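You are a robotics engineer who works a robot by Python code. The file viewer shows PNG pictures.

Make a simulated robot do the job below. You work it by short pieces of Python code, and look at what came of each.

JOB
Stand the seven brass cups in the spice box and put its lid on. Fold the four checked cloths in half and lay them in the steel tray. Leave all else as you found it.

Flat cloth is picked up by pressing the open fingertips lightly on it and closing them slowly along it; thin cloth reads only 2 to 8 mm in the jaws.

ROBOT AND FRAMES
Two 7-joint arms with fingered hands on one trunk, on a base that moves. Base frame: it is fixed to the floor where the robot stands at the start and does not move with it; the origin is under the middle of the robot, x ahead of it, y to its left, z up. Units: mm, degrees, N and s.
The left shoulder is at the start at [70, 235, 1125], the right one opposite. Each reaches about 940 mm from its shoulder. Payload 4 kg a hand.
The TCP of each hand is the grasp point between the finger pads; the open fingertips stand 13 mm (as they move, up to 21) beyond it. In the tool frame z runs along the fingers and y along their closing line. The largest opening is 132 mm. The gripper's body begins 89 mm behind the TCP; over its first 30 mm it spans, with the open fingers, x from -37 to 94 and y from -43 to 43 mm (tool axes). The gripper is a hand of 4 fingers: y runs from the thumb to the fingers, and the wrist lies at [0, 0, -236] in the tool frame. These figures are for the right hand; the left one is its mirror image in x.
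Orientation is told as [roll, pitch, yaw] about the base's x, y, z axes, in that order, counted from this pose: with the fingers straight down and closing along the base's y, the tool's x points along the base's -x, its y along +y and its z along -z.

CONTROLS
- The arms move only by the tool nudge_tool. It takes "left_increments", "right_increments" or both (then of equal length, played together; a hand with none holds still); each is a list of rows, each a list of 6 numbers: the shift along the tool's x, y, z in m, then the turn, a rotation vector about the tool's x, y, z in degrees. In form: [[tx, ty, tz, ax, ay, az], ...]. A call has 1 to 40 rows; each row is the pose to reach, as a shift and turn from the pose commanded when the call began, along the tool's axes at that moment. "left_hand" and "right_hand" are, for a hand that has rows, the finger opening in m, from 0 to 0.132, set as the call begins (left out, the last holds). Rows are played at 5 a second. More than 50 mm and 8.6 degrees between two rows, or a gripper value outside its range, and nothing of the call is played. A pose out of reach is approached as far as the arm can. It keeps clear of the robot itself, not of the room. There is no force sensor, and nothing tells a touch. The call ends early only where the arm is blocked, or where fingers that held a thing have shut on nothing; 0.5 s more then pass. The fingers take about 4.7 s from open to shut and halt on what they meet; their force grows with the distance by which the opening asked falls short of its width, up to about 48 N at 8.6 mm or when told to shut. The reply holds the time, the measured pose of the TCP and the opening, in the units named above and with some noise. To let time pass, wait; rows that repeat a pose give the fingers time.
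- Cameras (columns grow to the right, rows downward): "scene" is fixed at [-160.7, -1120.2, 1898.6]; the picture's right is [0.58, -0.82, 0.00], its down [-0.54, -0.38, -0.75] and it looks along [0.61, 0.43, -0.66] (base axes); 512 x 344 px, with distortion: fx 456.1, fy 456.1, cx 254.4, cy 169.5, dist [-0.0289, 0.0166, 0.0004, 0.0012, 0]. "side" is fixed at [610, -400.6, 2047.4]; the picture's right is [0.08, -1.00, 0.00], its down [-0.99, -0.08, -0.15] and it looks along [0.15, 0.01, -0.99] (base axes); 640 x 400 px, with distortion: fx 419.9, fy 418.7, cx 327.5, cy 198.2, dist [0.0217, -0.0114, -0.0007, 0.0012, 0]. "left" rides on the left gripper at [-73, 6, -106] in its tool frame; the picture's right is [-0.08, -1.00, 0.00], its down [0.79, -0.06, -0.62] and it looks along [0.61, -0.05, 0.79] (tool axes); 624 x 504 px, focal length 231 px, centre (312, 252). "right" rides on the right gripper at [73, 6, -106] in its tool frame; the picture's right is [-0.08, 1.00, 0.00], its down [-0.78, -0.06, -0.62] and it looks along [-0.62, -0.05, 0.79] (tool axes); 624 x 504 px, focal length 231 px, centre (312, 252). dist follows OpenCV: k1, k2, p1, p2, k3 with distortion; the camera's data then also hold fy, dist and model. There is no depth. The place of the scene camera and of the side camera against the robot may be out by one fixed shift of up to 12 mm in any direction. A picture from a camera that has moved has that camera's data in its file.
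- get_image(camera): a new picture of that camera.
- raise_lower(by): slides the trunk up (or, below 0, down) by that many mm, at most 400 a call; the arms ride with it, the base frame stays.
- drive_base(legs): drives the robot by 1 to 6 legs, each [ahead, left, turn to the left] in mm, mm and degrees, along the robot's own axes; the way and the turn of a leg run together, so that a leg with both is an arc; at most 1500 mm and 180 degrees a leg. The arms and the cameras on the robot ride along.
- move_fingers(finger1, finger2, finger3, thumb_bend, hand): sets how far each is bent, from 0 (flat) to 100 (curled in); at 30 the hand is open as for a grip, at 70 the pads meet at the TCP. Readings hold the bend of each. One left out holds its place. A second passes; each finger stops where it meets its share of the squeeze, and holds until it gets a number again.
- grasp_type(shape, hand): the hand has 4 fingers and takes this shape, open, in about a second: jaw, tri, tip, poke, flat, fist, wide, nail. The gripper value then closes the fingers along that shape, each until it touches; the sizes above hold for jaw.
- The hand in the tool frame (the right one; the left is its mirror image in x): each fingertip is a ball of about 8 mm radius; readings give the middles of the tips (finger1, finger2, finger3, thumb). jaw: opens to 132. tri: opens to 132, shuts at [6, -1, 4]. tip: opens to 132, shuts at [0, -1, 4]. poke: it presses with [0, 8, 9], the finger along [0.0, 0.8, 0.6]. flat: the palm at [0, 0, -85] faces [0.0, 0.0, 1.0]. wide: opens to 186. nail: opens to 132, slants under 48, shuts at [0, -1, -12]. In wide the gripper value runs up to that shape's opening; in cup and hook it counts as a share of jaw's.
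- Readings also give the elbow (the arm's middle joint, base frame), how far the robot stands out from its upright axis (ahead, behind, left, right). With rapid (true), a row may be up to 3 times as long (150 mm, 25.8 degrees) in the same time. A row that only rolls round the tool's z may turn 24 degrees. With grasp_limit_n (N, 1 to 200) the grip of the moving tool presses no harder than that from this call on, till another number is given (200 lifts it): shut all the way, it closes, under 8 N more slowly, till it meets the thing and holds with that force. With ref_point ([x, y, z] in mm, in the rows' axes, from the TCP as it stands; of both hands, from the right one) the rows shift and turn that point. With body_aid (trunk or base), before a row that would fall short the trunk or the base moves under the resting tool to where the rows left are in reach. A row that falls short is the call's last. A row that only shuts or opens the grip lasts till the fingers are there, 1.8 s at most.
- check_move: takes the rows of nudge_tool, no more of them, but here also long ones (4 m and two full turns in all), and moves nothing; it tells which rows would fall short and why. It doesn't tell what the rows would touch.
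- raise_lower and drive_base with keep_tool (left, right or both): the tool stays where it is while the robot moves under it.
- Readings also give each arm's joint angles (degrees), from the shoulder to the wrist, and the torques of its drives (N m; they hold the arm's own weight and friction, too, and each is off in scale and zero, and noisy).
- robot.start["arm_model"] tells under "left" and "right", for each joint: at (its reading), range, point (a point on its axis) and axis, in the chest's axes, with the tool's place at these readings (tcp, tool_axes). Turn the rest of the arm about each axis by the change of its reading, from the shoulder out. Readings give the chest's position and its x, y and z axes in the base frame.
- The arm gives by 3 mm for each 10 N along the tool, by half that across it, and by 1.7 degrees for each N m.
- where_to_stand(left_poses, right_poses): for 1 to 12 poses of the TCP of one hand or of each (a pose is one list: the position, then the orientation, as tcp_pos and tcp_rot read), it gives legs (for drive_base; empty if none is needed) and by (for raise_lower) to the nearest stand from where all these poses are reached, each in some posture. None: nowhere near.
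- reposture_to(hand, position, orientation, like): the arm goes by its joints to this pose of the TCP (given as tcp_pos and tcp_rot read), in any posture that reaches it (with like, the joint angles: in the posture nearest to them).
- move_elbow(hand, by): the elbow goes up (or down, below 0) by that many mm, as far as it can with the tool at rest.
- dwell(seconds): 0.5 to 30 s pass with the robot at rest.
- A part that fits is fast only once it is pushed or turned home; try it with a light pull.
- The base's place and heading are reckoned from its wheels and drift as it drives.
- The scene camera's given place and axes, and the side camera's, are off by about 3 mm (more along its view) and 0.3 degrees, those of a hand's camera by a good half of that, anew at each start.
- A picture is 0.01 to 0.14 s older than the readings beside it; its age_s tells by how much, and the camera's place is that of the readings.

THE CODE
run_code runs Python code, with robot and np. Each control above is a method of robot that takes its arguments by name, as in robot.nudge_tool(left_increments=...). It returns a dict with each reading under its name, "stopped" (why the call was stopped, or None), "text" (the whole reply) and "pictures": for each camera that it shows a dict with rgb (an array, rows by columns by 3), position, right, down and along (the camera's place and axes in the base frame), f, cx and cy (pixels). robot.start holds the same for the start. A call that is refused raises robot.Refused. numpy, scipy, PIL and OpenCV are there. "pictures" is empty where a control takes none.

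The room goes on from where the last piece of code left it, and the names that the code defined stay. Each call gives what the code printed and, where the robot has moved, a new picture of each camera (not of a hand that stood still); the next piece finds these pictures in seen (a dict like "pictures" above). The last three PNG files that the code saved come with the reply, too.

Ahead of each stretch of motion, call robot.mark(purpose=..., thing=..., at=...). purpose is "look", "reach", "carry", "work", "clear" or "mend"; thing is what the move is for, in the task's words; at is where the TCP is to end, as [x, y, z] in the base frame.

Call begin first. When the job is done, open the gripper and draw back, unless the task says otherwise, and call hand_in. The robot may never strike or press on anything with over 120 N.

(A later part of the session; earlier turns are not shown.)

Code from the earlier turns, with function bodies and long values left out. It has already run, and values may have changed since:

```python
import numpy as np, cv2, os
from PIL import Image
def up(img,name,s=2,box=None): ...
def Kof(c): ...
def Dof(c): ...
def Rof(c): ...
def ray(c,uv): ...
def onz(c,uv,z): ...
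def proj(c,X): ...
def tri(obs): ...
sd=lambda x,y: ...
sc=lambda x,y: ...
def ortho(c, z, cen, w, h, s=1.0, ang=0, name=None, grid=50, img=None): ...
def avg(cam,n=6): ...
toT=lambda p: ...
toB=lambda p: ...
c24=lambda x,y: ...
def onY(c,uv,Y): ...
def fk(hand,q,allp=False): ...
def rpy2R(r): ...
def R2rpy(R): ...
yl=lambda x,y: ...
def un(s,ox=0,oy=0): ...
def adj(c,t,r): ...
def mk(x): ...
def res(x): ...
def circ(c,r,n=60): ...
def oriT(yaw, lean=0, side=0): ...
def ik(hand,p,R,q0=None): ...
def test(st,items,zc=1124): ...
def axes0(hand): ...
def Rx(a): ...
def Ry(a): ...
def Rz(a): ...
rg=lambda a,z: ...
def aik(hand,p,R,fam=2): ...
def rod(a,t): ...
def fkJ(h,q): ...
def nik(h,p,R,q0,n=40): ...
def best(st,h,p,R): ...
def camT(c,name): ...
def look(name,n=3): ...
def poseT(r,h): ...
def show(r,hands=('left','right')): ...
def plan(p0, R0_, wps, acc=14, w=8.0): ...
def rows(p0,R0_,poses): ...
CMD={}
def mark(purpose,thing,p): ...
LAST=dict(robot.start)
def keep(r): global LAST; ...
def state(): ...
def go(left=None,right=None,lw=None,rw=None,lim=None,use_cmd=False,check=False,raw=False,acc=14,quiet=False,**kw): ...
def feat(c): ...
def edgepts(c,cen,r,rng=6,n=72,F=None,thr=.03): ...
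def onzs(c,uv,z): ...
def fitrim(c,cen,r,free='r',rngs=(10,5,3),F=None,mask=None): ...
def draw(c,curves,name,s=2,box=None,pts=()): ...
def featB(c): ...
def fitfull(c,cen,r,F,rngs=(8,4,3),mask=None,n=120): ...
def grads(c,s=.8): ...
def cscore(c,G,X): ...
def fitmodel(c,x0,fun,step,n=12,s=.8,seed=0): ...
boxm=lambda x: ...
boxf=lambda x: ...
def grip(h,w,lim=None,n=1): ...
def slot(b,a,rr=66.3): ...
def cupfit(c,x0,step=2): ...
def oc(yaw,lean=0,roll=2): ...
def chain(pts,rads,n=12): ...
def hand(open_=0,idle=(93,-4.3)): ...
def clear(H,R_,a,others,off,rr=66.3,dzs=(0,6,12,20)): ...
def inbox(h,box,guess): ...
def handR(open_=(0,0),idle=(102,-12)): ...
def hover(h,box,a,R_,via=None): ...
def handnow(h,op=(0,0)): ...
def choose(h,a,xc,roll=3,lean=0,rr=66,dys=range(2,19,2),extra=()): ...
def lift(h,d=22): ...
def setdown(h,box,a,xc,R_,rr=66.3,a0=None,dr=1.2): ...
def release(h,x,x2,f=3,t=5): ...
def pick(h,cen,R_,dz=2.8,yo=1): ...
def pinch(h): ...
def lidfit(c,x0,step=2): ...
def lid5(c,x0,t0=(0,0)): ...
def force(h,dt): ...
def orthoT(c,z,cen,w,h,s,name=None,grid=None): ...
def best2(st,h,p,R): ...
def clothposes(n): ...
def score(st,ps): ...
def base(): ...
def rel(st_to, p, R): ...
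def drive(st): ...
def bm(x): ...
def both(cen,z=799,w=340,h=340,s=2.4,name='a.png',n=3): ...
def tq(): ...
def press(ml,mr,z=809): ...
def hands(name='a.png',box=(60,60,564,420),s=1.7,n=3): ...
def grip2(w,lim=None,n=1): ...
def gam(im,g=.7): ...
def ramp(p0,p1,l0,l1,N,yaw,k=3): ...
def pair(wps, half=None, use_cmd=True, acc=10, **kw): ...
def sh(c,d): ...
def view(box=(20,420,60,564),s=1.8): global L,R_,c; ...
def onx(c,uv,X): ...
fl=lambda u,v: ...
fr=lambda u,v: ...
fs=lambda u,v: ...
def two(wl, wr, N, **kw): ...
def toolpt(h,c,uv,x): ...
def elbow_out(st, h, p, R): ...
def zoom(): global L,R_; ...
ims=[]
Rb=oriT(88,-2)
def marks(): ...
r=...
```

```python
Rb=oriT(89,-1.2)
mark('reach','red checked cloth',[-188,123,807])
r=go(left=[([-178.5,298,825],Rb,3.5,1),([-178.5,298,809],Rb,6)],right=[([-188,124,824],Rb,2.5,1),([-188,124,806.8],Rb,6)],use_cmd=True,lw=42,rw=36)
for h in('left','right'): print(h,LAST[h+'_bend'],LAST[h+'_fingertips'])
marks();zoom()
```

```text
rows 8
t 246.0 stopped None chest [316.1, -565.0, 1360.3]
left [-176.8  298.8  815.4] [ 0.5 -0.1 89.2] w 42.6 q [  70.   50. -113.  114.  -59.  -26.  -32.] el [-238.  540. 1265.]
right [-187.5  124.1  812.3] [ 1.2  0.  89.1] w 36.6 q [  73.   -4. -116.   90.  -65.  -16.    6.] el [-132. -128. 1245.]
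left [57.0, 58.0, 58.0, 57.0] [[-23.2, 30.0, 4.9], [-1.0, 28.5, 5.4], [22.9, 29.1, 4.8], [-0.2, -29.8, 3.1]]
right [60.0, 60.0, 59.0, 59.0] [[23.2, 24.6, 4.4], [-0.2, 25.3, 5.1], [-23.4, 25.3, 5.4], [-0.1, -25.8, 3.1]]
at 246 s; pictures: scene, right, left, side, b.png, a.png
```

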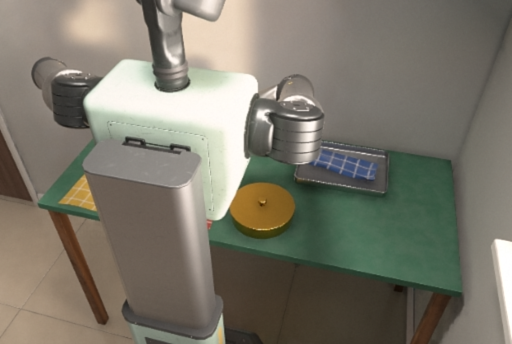

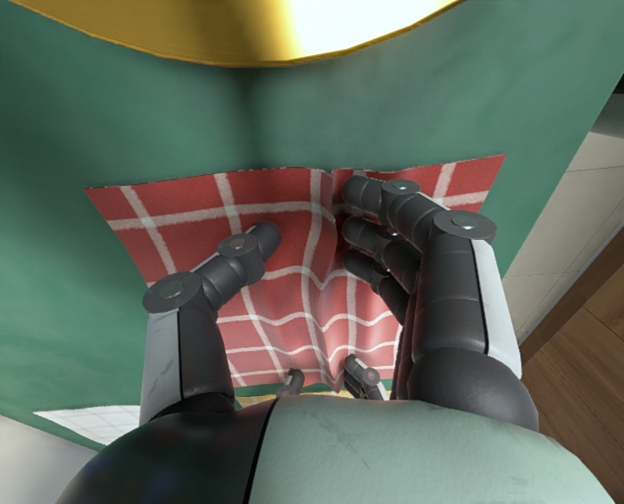

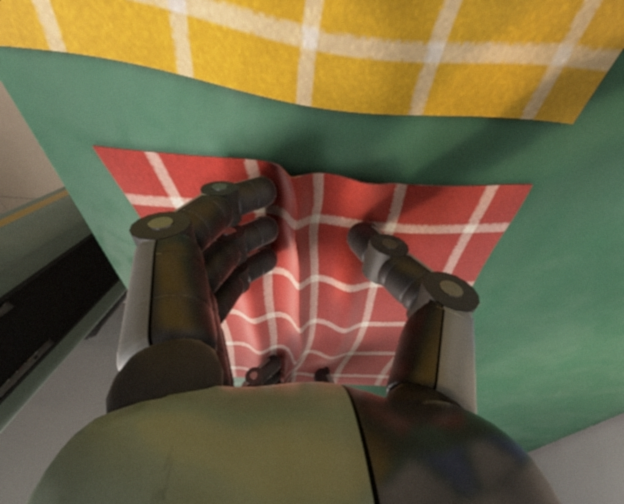

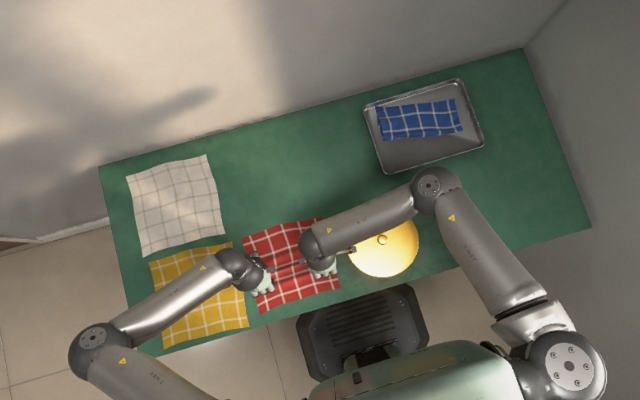

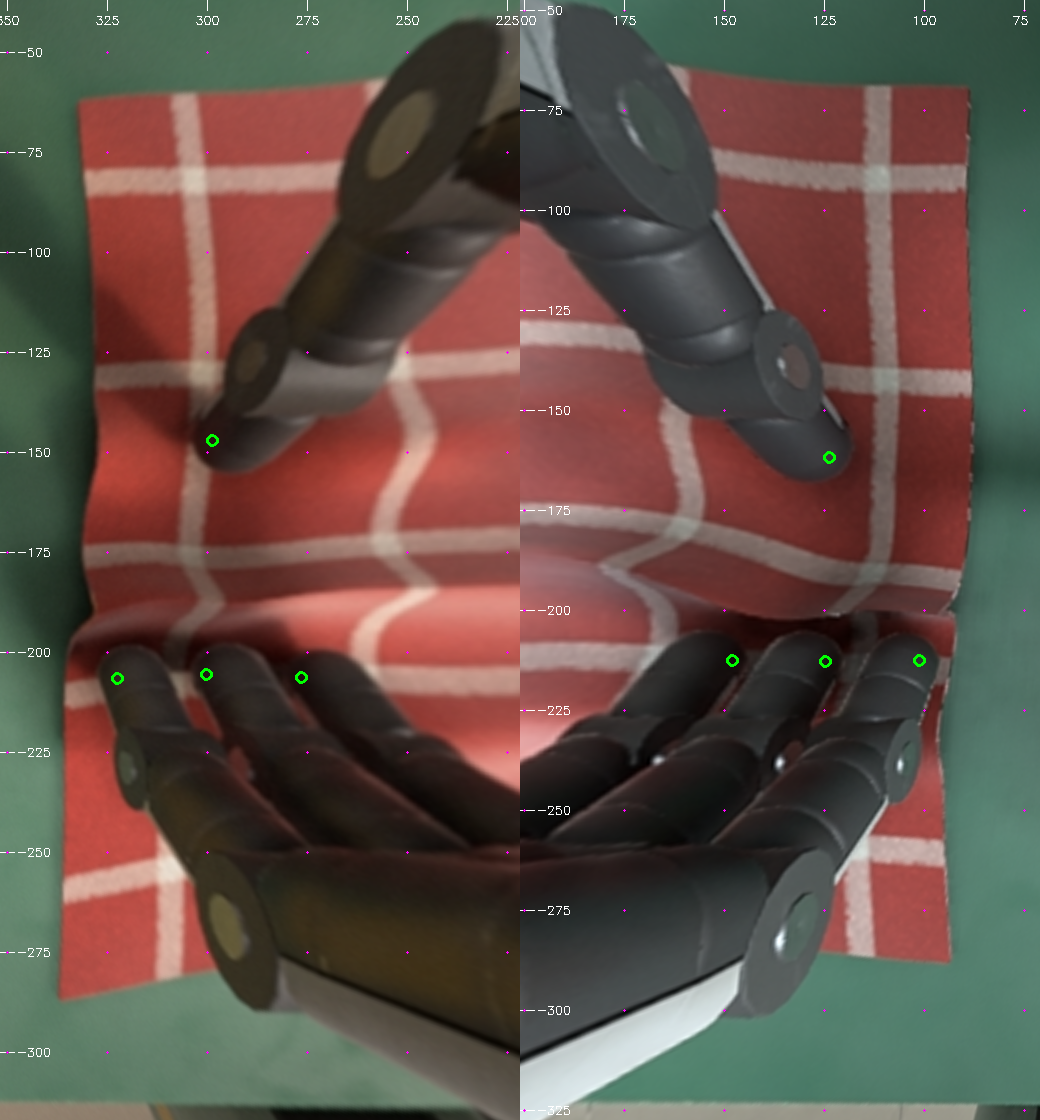

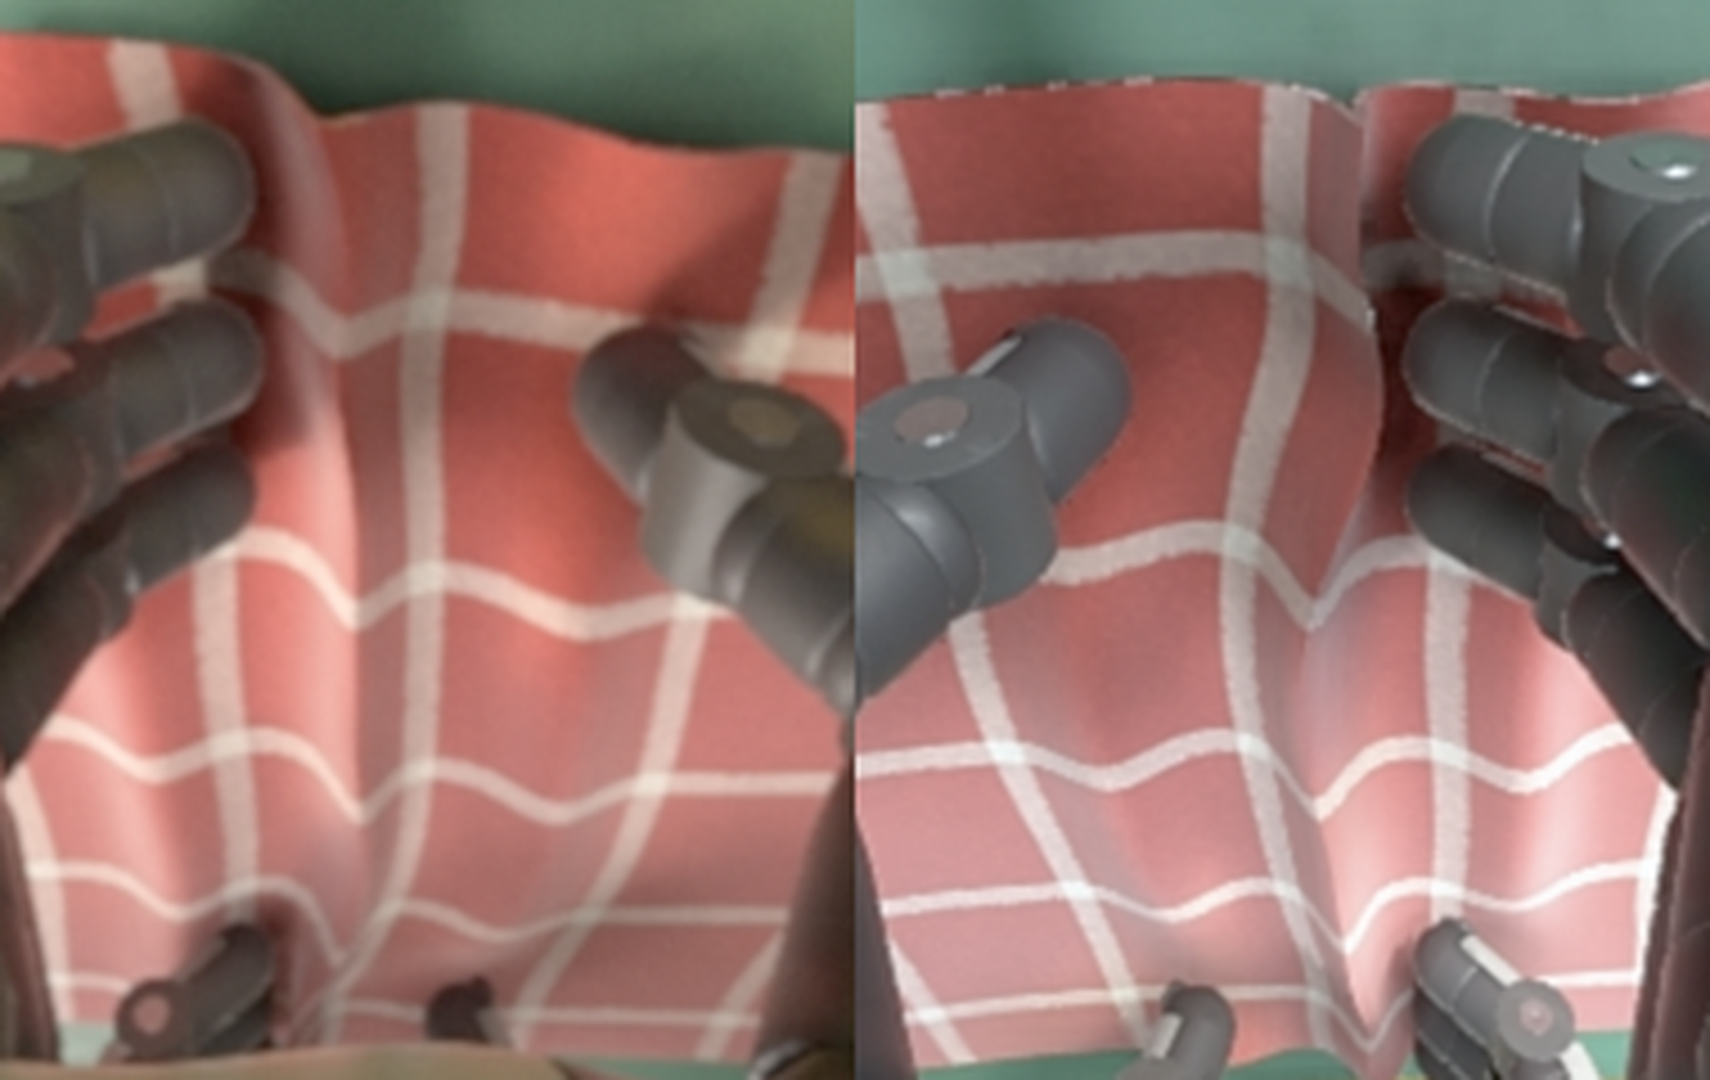

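```python
mark('work','fold the red checked cloth',[-188,124,808])
N=8
r=go(left=ramp(CMD['left'][0],[-178.5,298,810.5],-1.2,-3,N,89,k=8),right=ramp(CMD['right'][0],[-188,124,808],-1.2,-3,N,89,k=8),raw=True,use_cmd=True,lw=0,rw=0,lim=15)
for h in('left','right'): print(h,LAST[h+'_bend'],LAST[h+'_fingertips'])
marks();zoom()
```

```text
rows 8
t 250.9 stopped None chest [315.0, -565.8, 1360.0]
left [-183.6  298.7  814.7] [ 4.  -0.3 89.2] w 12.5 q [  70.   49. -112.  113.  -62.  -22.  -31.] el [-231.  534. 1264.]
right [-191.6  124.2  810.8] [ 3.5  0.1 88.9] w 14.5 q [  72.   -4. -116.   89.  -65.  -14.    4.] el [-133. -129. 1243.]
left [62.0, 69.0, 71.0, 68.0] [[-22.3, 21.1, 5.6], [-0.8, 10.7, 5.1], [23.3, 6.6, 4.1], [-0.6, -8.8, -0.5]]
right [63.0, 66.0, 67.0, 71.0] [[22.9, 19.9, 3.7], [0.3, 16.0, 4.1], [-23.0, 13.5, 4.2], [-0.3, -3.2, -1.1]]
at 251 s; pictures: scene, right, left, side, b.png, a.png
```

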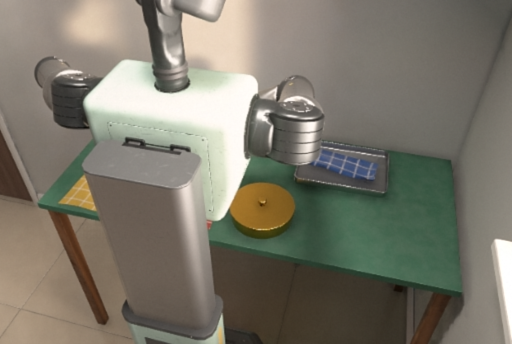

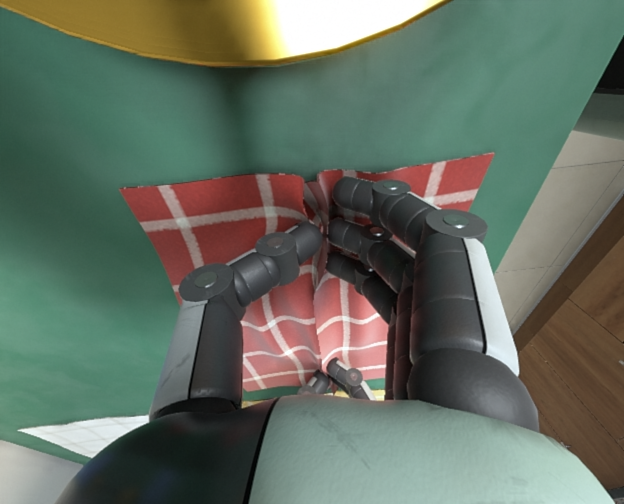

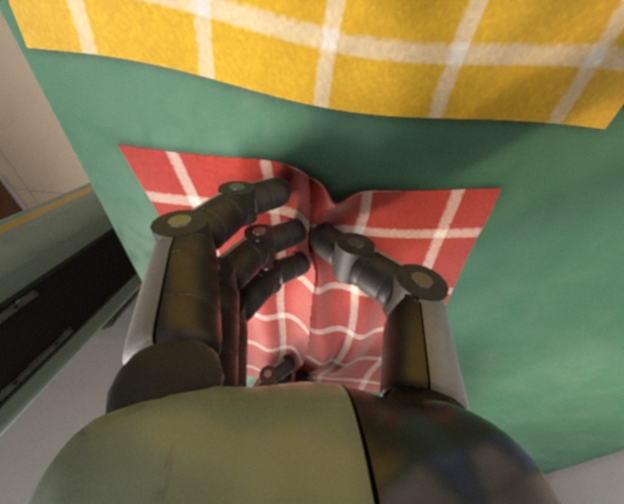

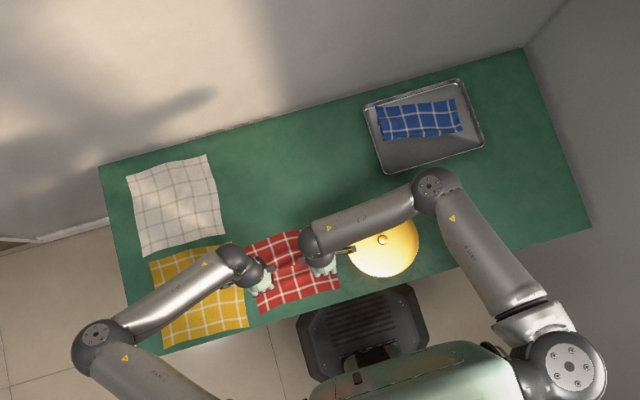

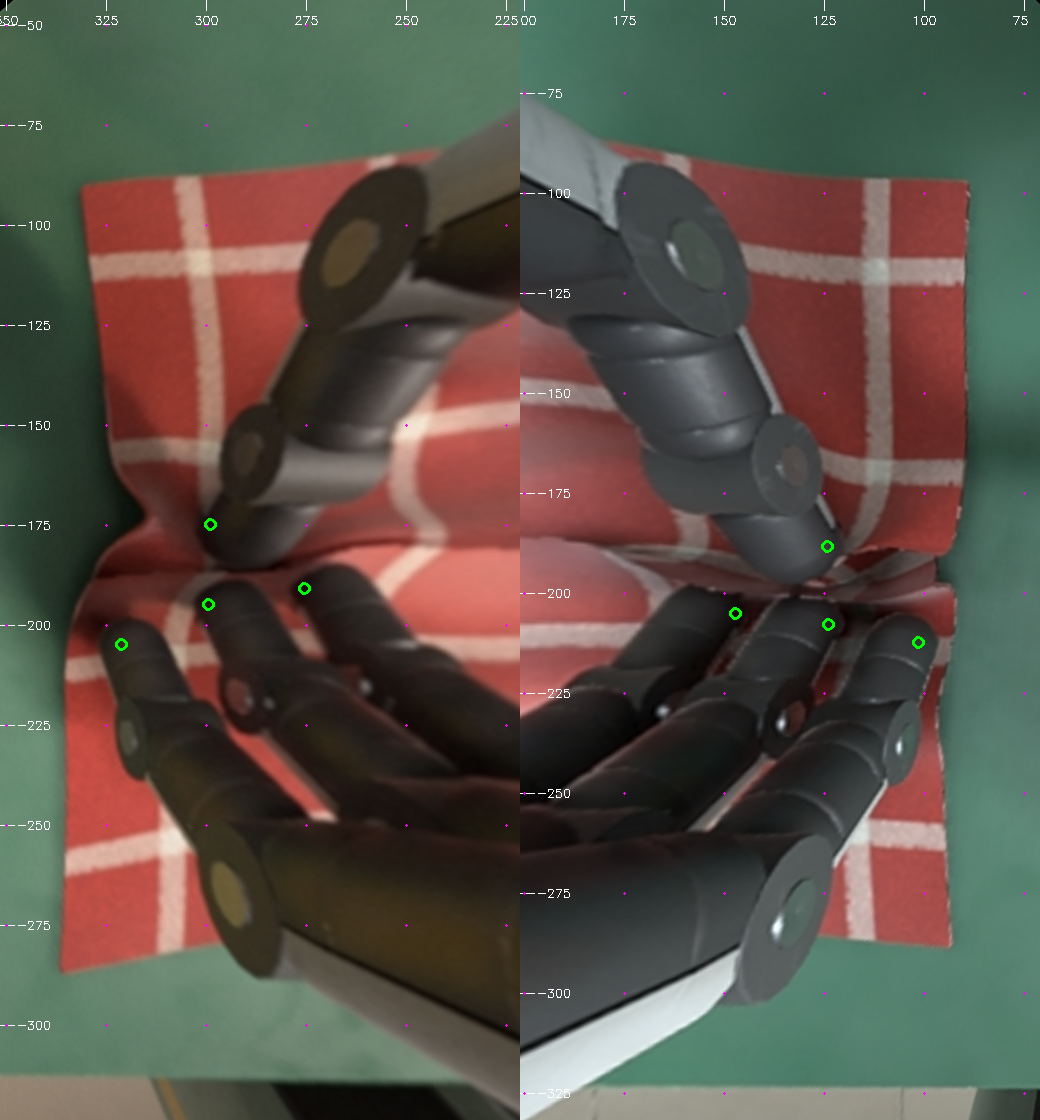

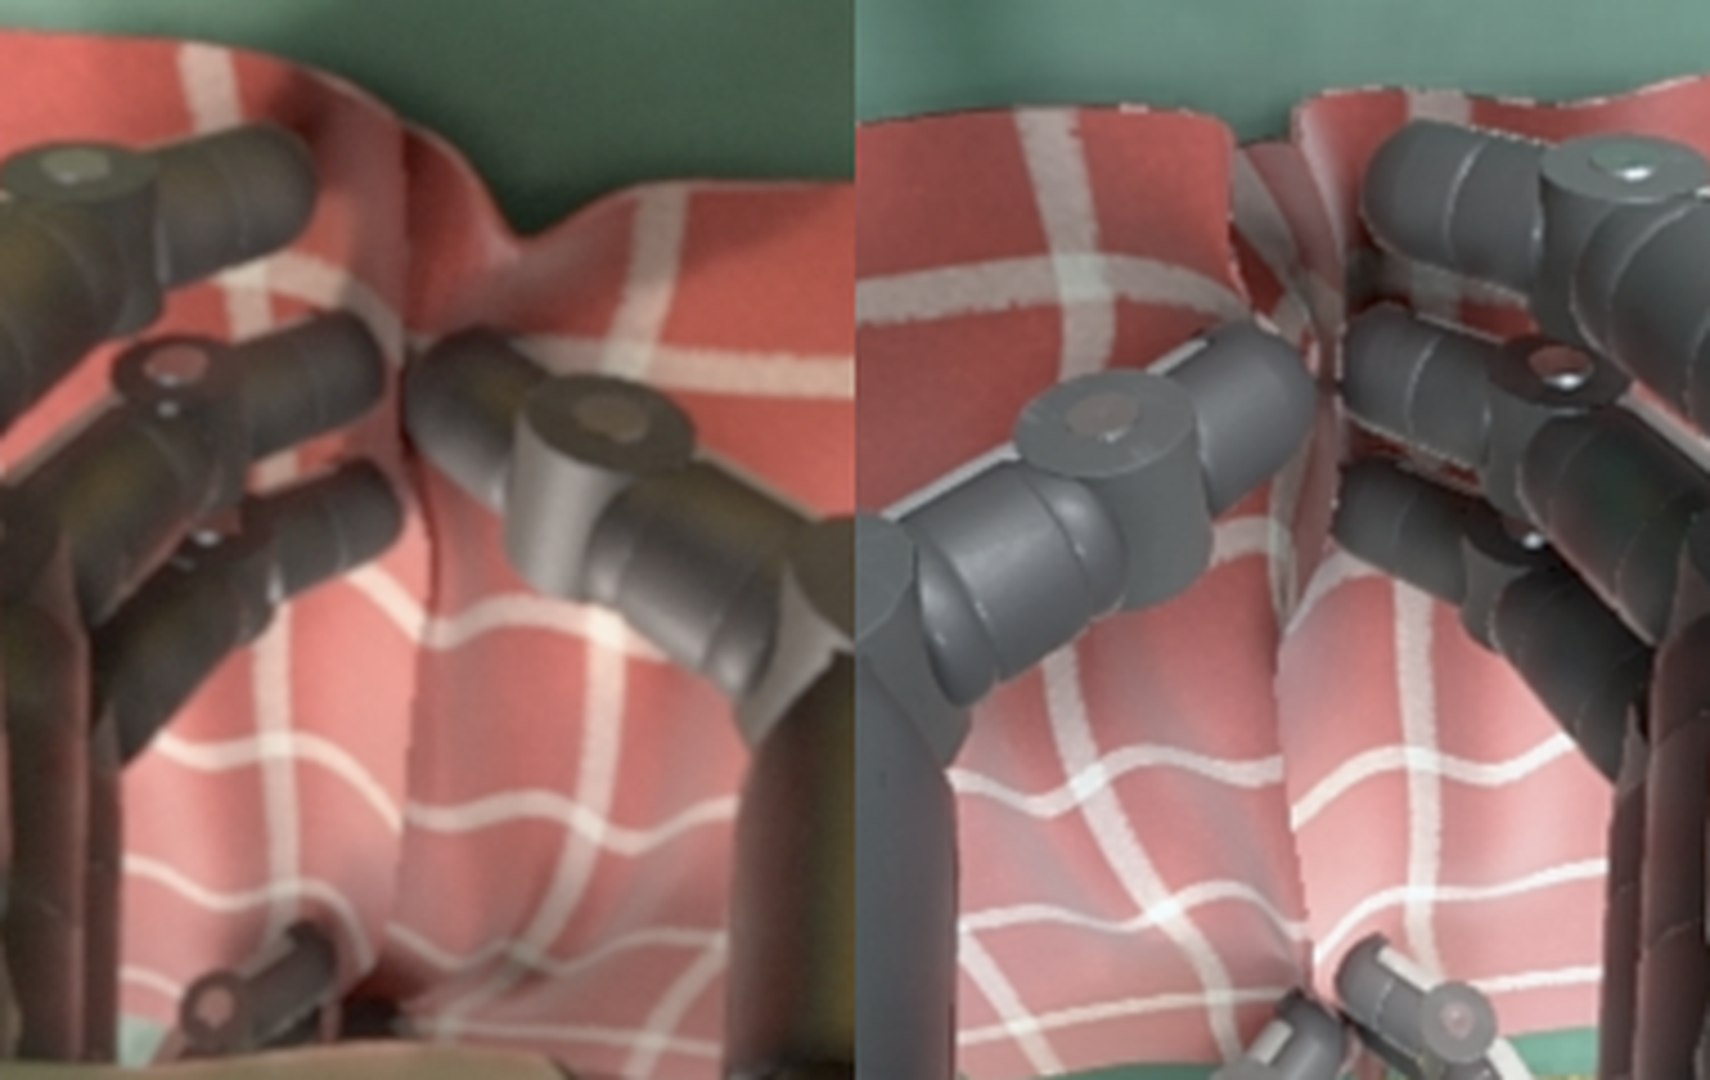

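```python
Rb=oriT(89,-3)
zl=[812,813.5,815,816,818,822,828,835,842,846];zr=[809,810.5,812,813,815,819,825,832,839,843]
r=go(left=[(np.array([-181,298,z]),Rb) for z in zl],right=[(np.array([-190,124,z]),Rb) for z in zr],raw=True,use_cmd=True)
for h in('left','right'): print(h,LAST[h+'_bend'],LAST[h+'_fingertips'])
zoom();hands('b.png')
```

```text
rows 10
t 253.3 stopped None chest [319.6, -562.4, 1359.3]
left [-179.5  298.1  843.3] [ 2.8  0.2 89. ] w 3.6 q [  74.   51. -113.  118.  -64.  -22.  -28.] el [-233.  542. 1283.]
right [-188.9  124.3  840.2] [ 3.   0.  88.8] w 4.3 q [  75.   -3. -113.   94.  -68.  -14.    8.] el [-126. -134. 1259.]
left [73.0, 69.0, 72.0, 69.0] [[-23.0, 2.0, 1.2], [-0.6, 9.8, 6.2], [22.9, 3.6, 3.9], [-0.1, -7.0, 0.4]]
right [71.0, 65.0, 71.0, 74.0] [[22.6, 8.6, 2.7], [-0.2, 14.5, 6.0], [-22.8, 7.0, 2.5], [0.0, -1.4, 0.0]]
at 253 s; pictures: scene, right, left, side, a.png, b.png
```

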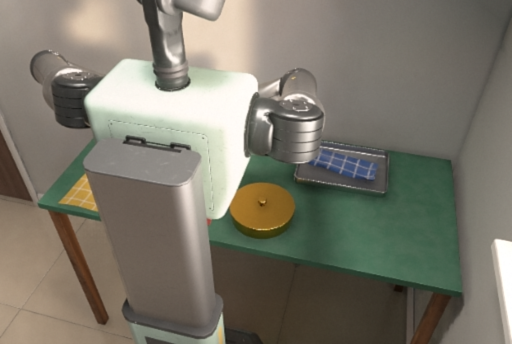

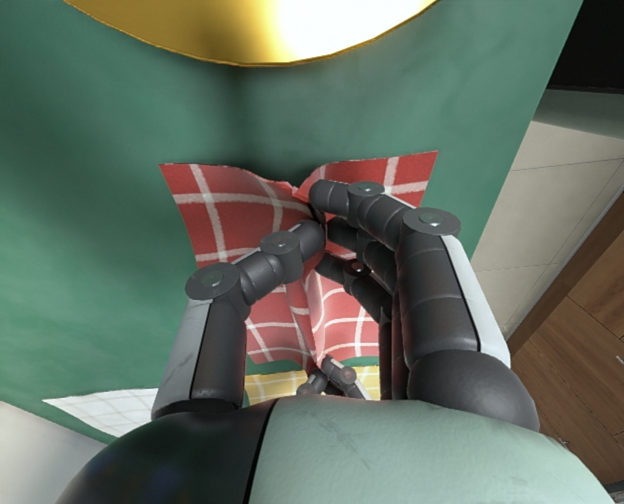

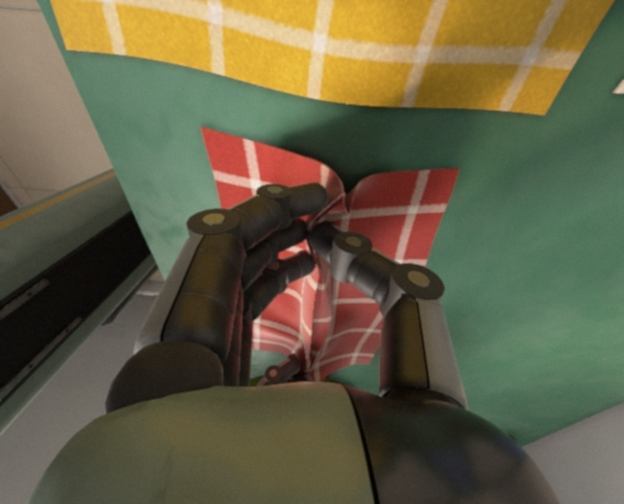

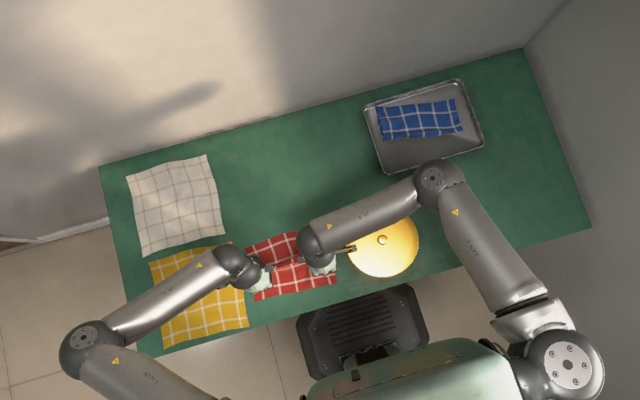

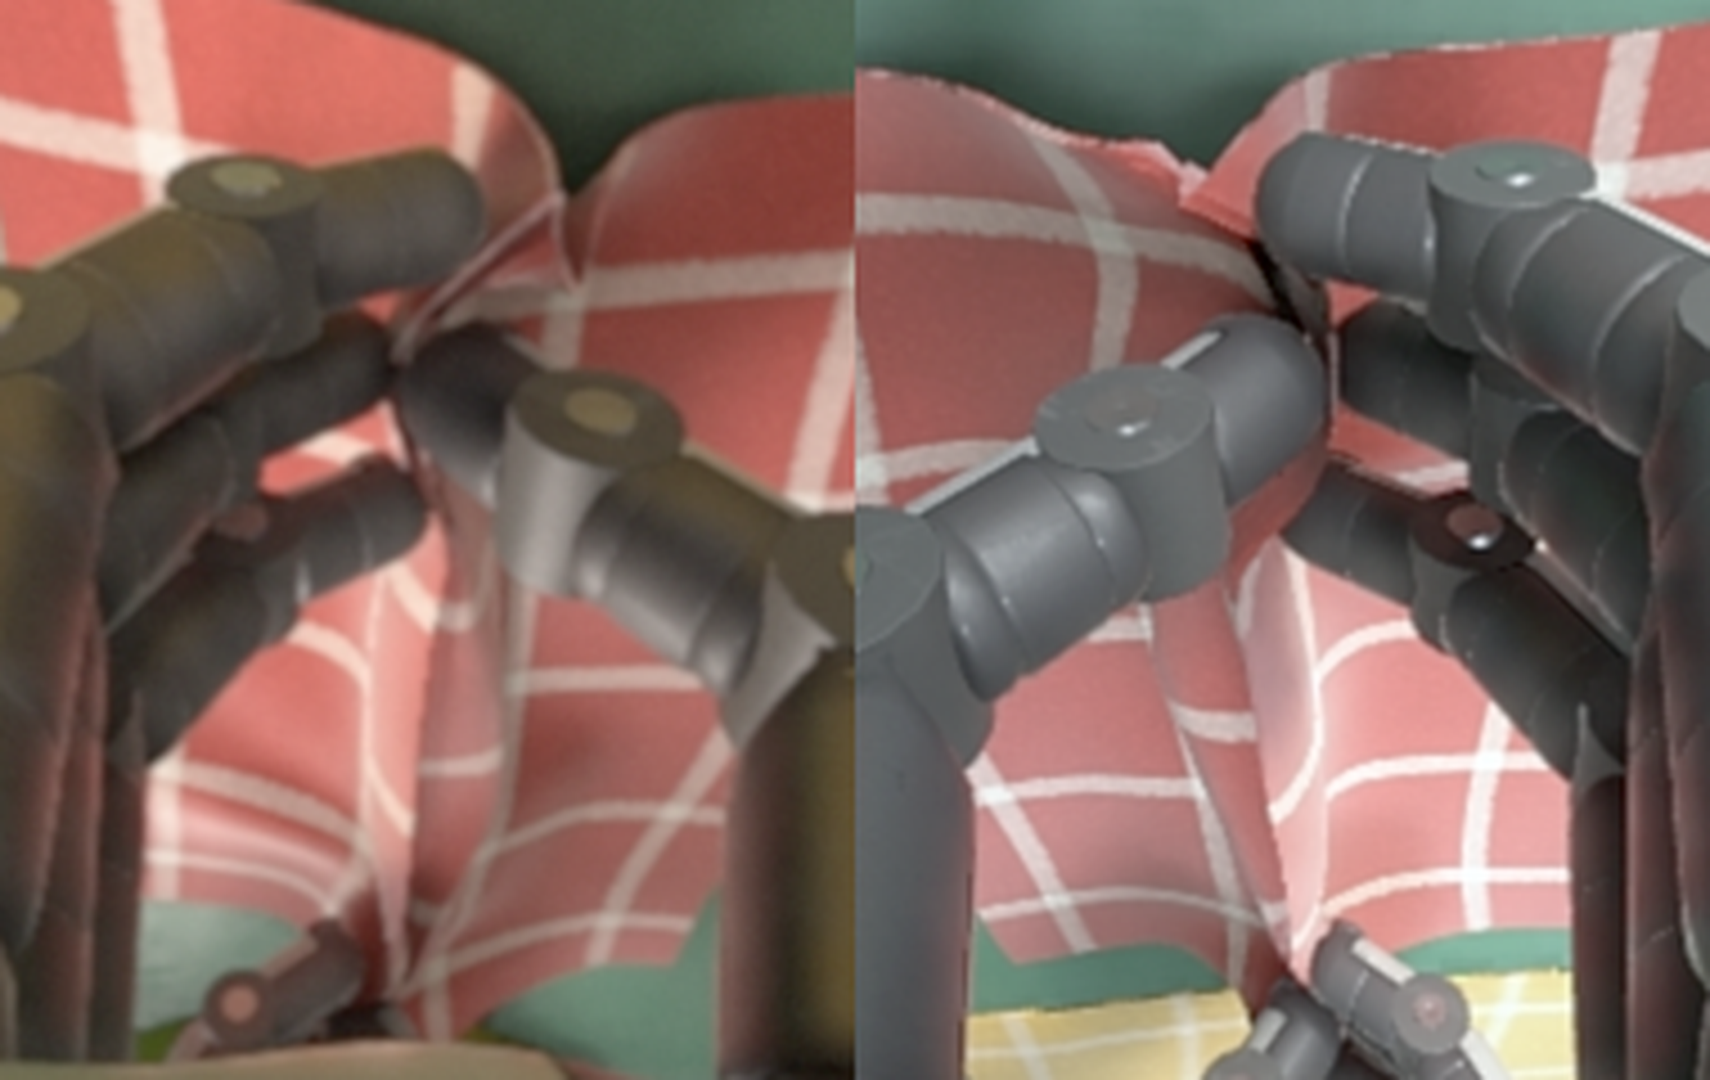

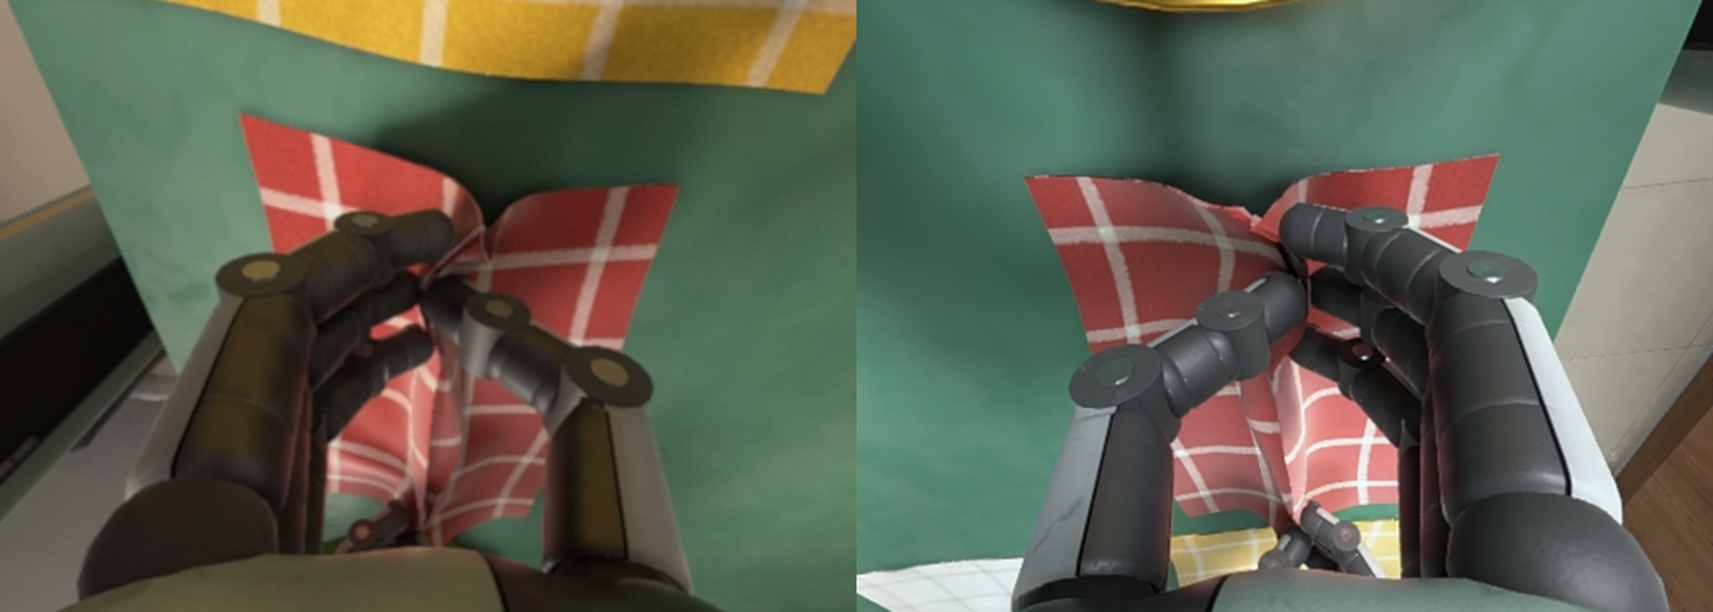

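```python
stT=(-524,-73,-18)
def carry(stT,zup,via=None,hy=85,lean=40,check=False):
    s=CMD;m=(s['left'][0]+s['right'][0])/2
    p,R=rel(stT,[112,-287,zup],oriT(90,lean));hv=rel(stT,[112+2,-287+hy,zup+1.3],R)[0]-p
    w=[([m[0]+5,m[1],zup-8],oriT(91,10),22,45)]+(via or [])+[(p,R,36)]
    print(p.round(),hv.round());return pair(w,half=hv,check=check)
carry(stT,965,check=True)
mark('carry','red checked cloth',rel(stT,[110,-372,965],np.eye(3))[0])
r=carry(stT,965)
for h in('left','right'): print(h,LAST[h+'_bend'],LAST[h+'_fingertips'])
view()
```

```text
[141.  49. 965.] [-25.  81.   1.]
19 every row is in reach
left fingertips at the last pose, as now bent (base frame): [[879.0, -249.0, 962.0], [891.0, -269.0, 953.0], [908.0, -285.0, 959.0], [899.0, -263.0, 968.0]]
right fingertips at the last pose, as now bent (base frame): [[1009.0, -423.0, 954.0], [992.0, -407.0, 948.0], [981.0, -387.0, 955.0], [999.0, -402.0, 963.0]]
[141.  49. 965.] [-25.  81.   1.]
rows 19
t 257.5 stopped None chest [322.0, -564.1, 1359.5]
left [117.9 127.7 964.5] [-39.9  -0.1 108.1] w 3.3 q [  90.    9. -115.   88.  -70.  -39.    9.] el [-112.  315. 1346.]
right [167.  -34.4 961.3] [-40.1  -0.1 108.3] w 1.7 q [  94.   27. -125.   92.  -27.  -26.  -49.] el [-135. -313. 1365.]
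left [73.0, 69.0, 73.0, 69.0] [[-22.2, 0.9, 2.8], [-0.6, 9.8, 6.2], [23.4, 2.7, 3.1], [-0.1, -7.0, 0.4]]
right [71.0, 65.0, 72.0, 73.0] [[23.0, 6.4, 2.5], [0.1, 15.7, 5.8], [-23.0, 5.1, 2.8], [0.1, -1.0, -0.5]]
at 258 s; pictures: scene, right, left, side, a.png, b.png
```

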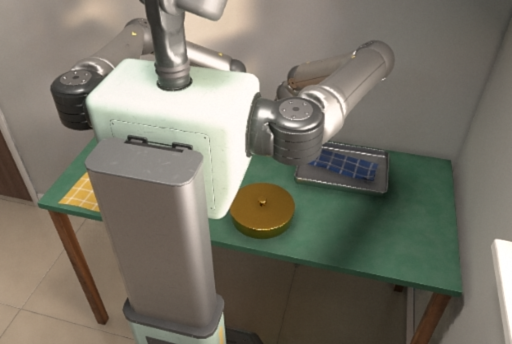

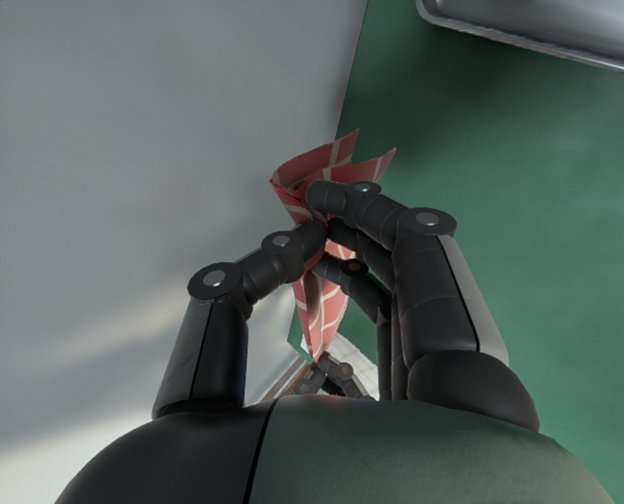

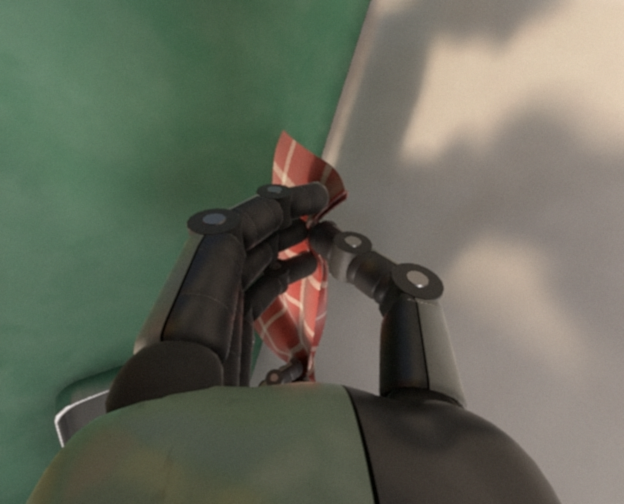

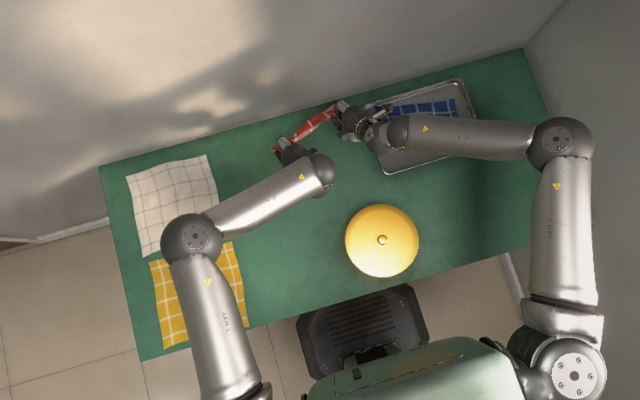

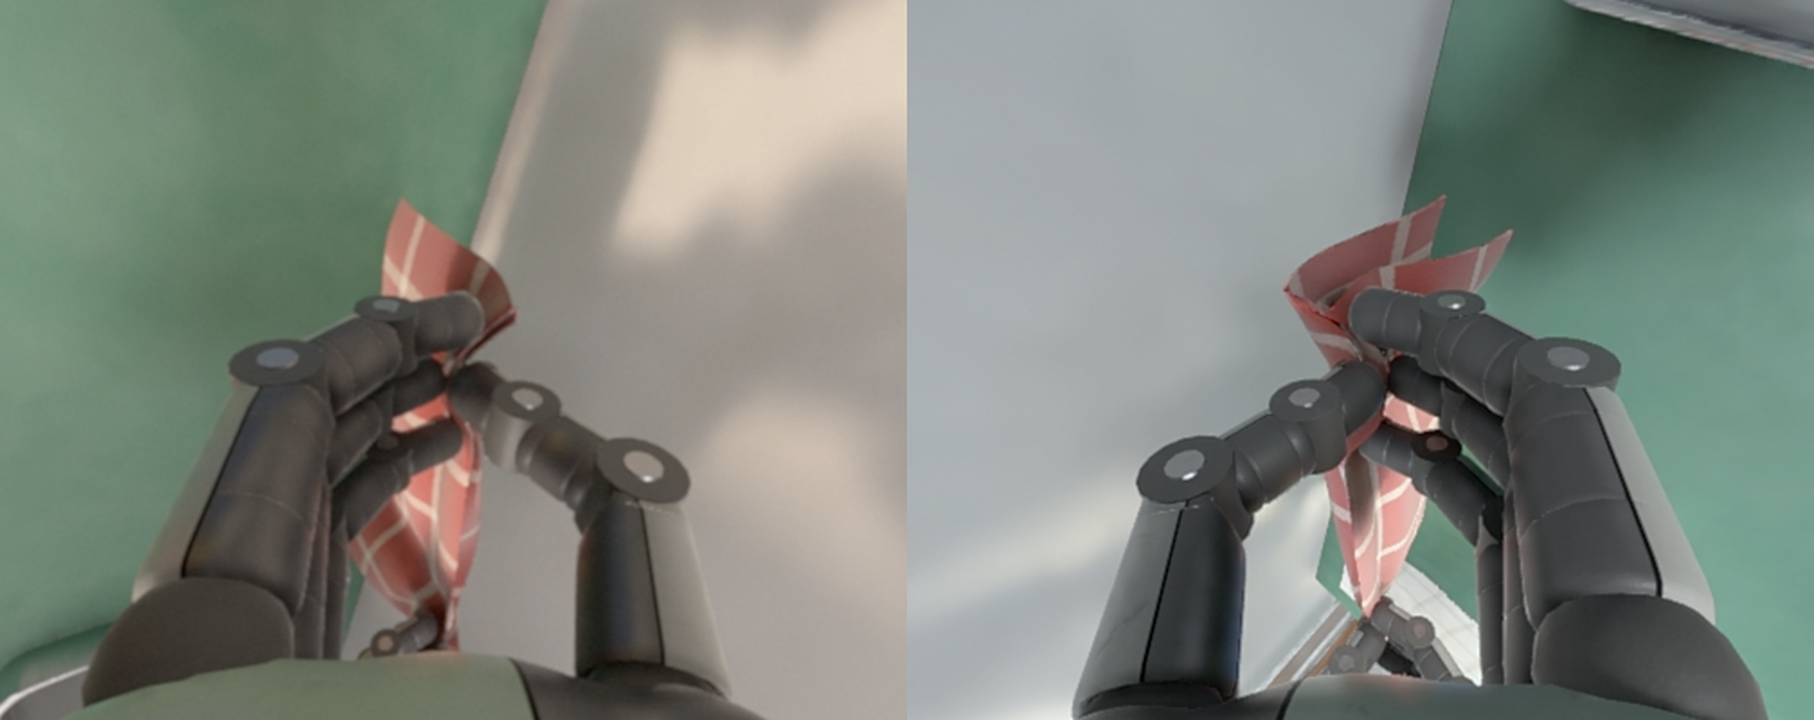

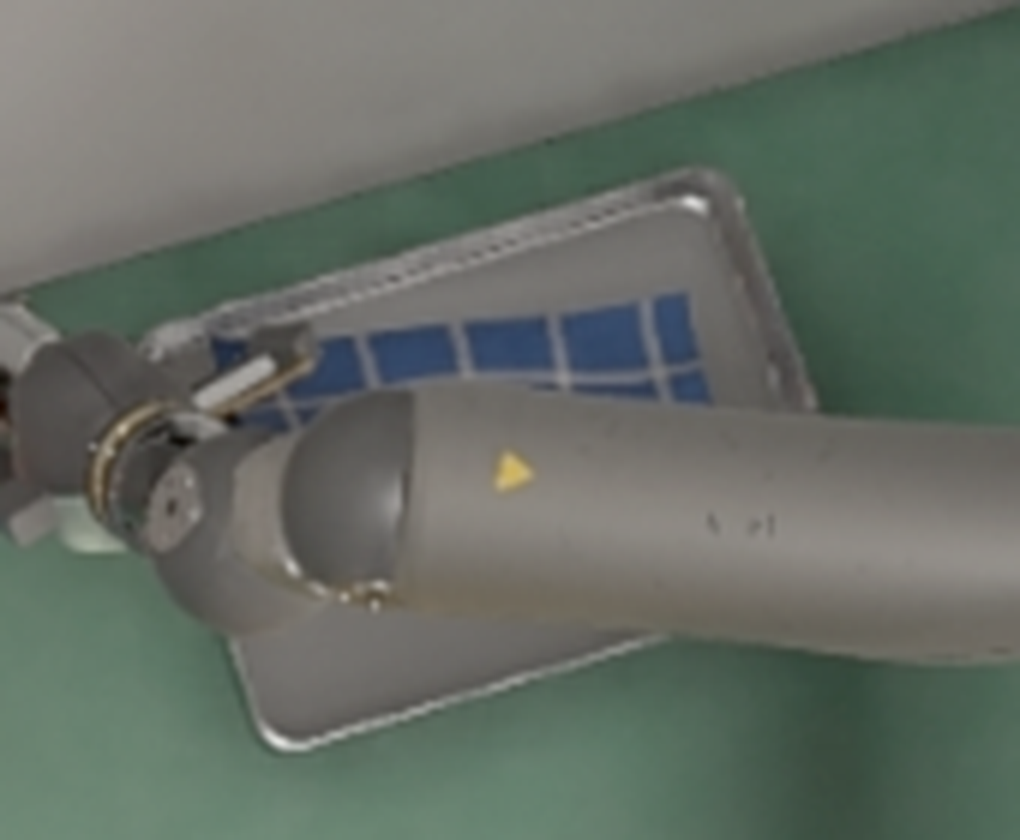

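```python
mark('carry','red checked cloth',[110,-372,962])
r=drive(stT)
for h in('left','right'): CMD[h]=state()[h]
view();both((117,-287),z=823,w=420,h=330,s=2,name='c.png')
```

```text
t 259.7 stopped None chest [373.0, -683.3, 1359.5]
left [ 116.9 -195.8  964.3] [-39.9  -0.2  90.7] w 3.3 q [  90.    9. -115.   88.  -70.  -39.    9.] el [ -46.   54. 1346.]
right [ 115.1 -365.2  960.6] [-40.1  -0.3  90.9] w 1.7 q [  94.   27. -125.   92.  -27.  -26.  -49.] el [-255. -540. 1364.]
base [-522.6  -74.2  -17.1] None
at 260 s; pictures: scene, right, left, side, a.png, b.png, c.png
```

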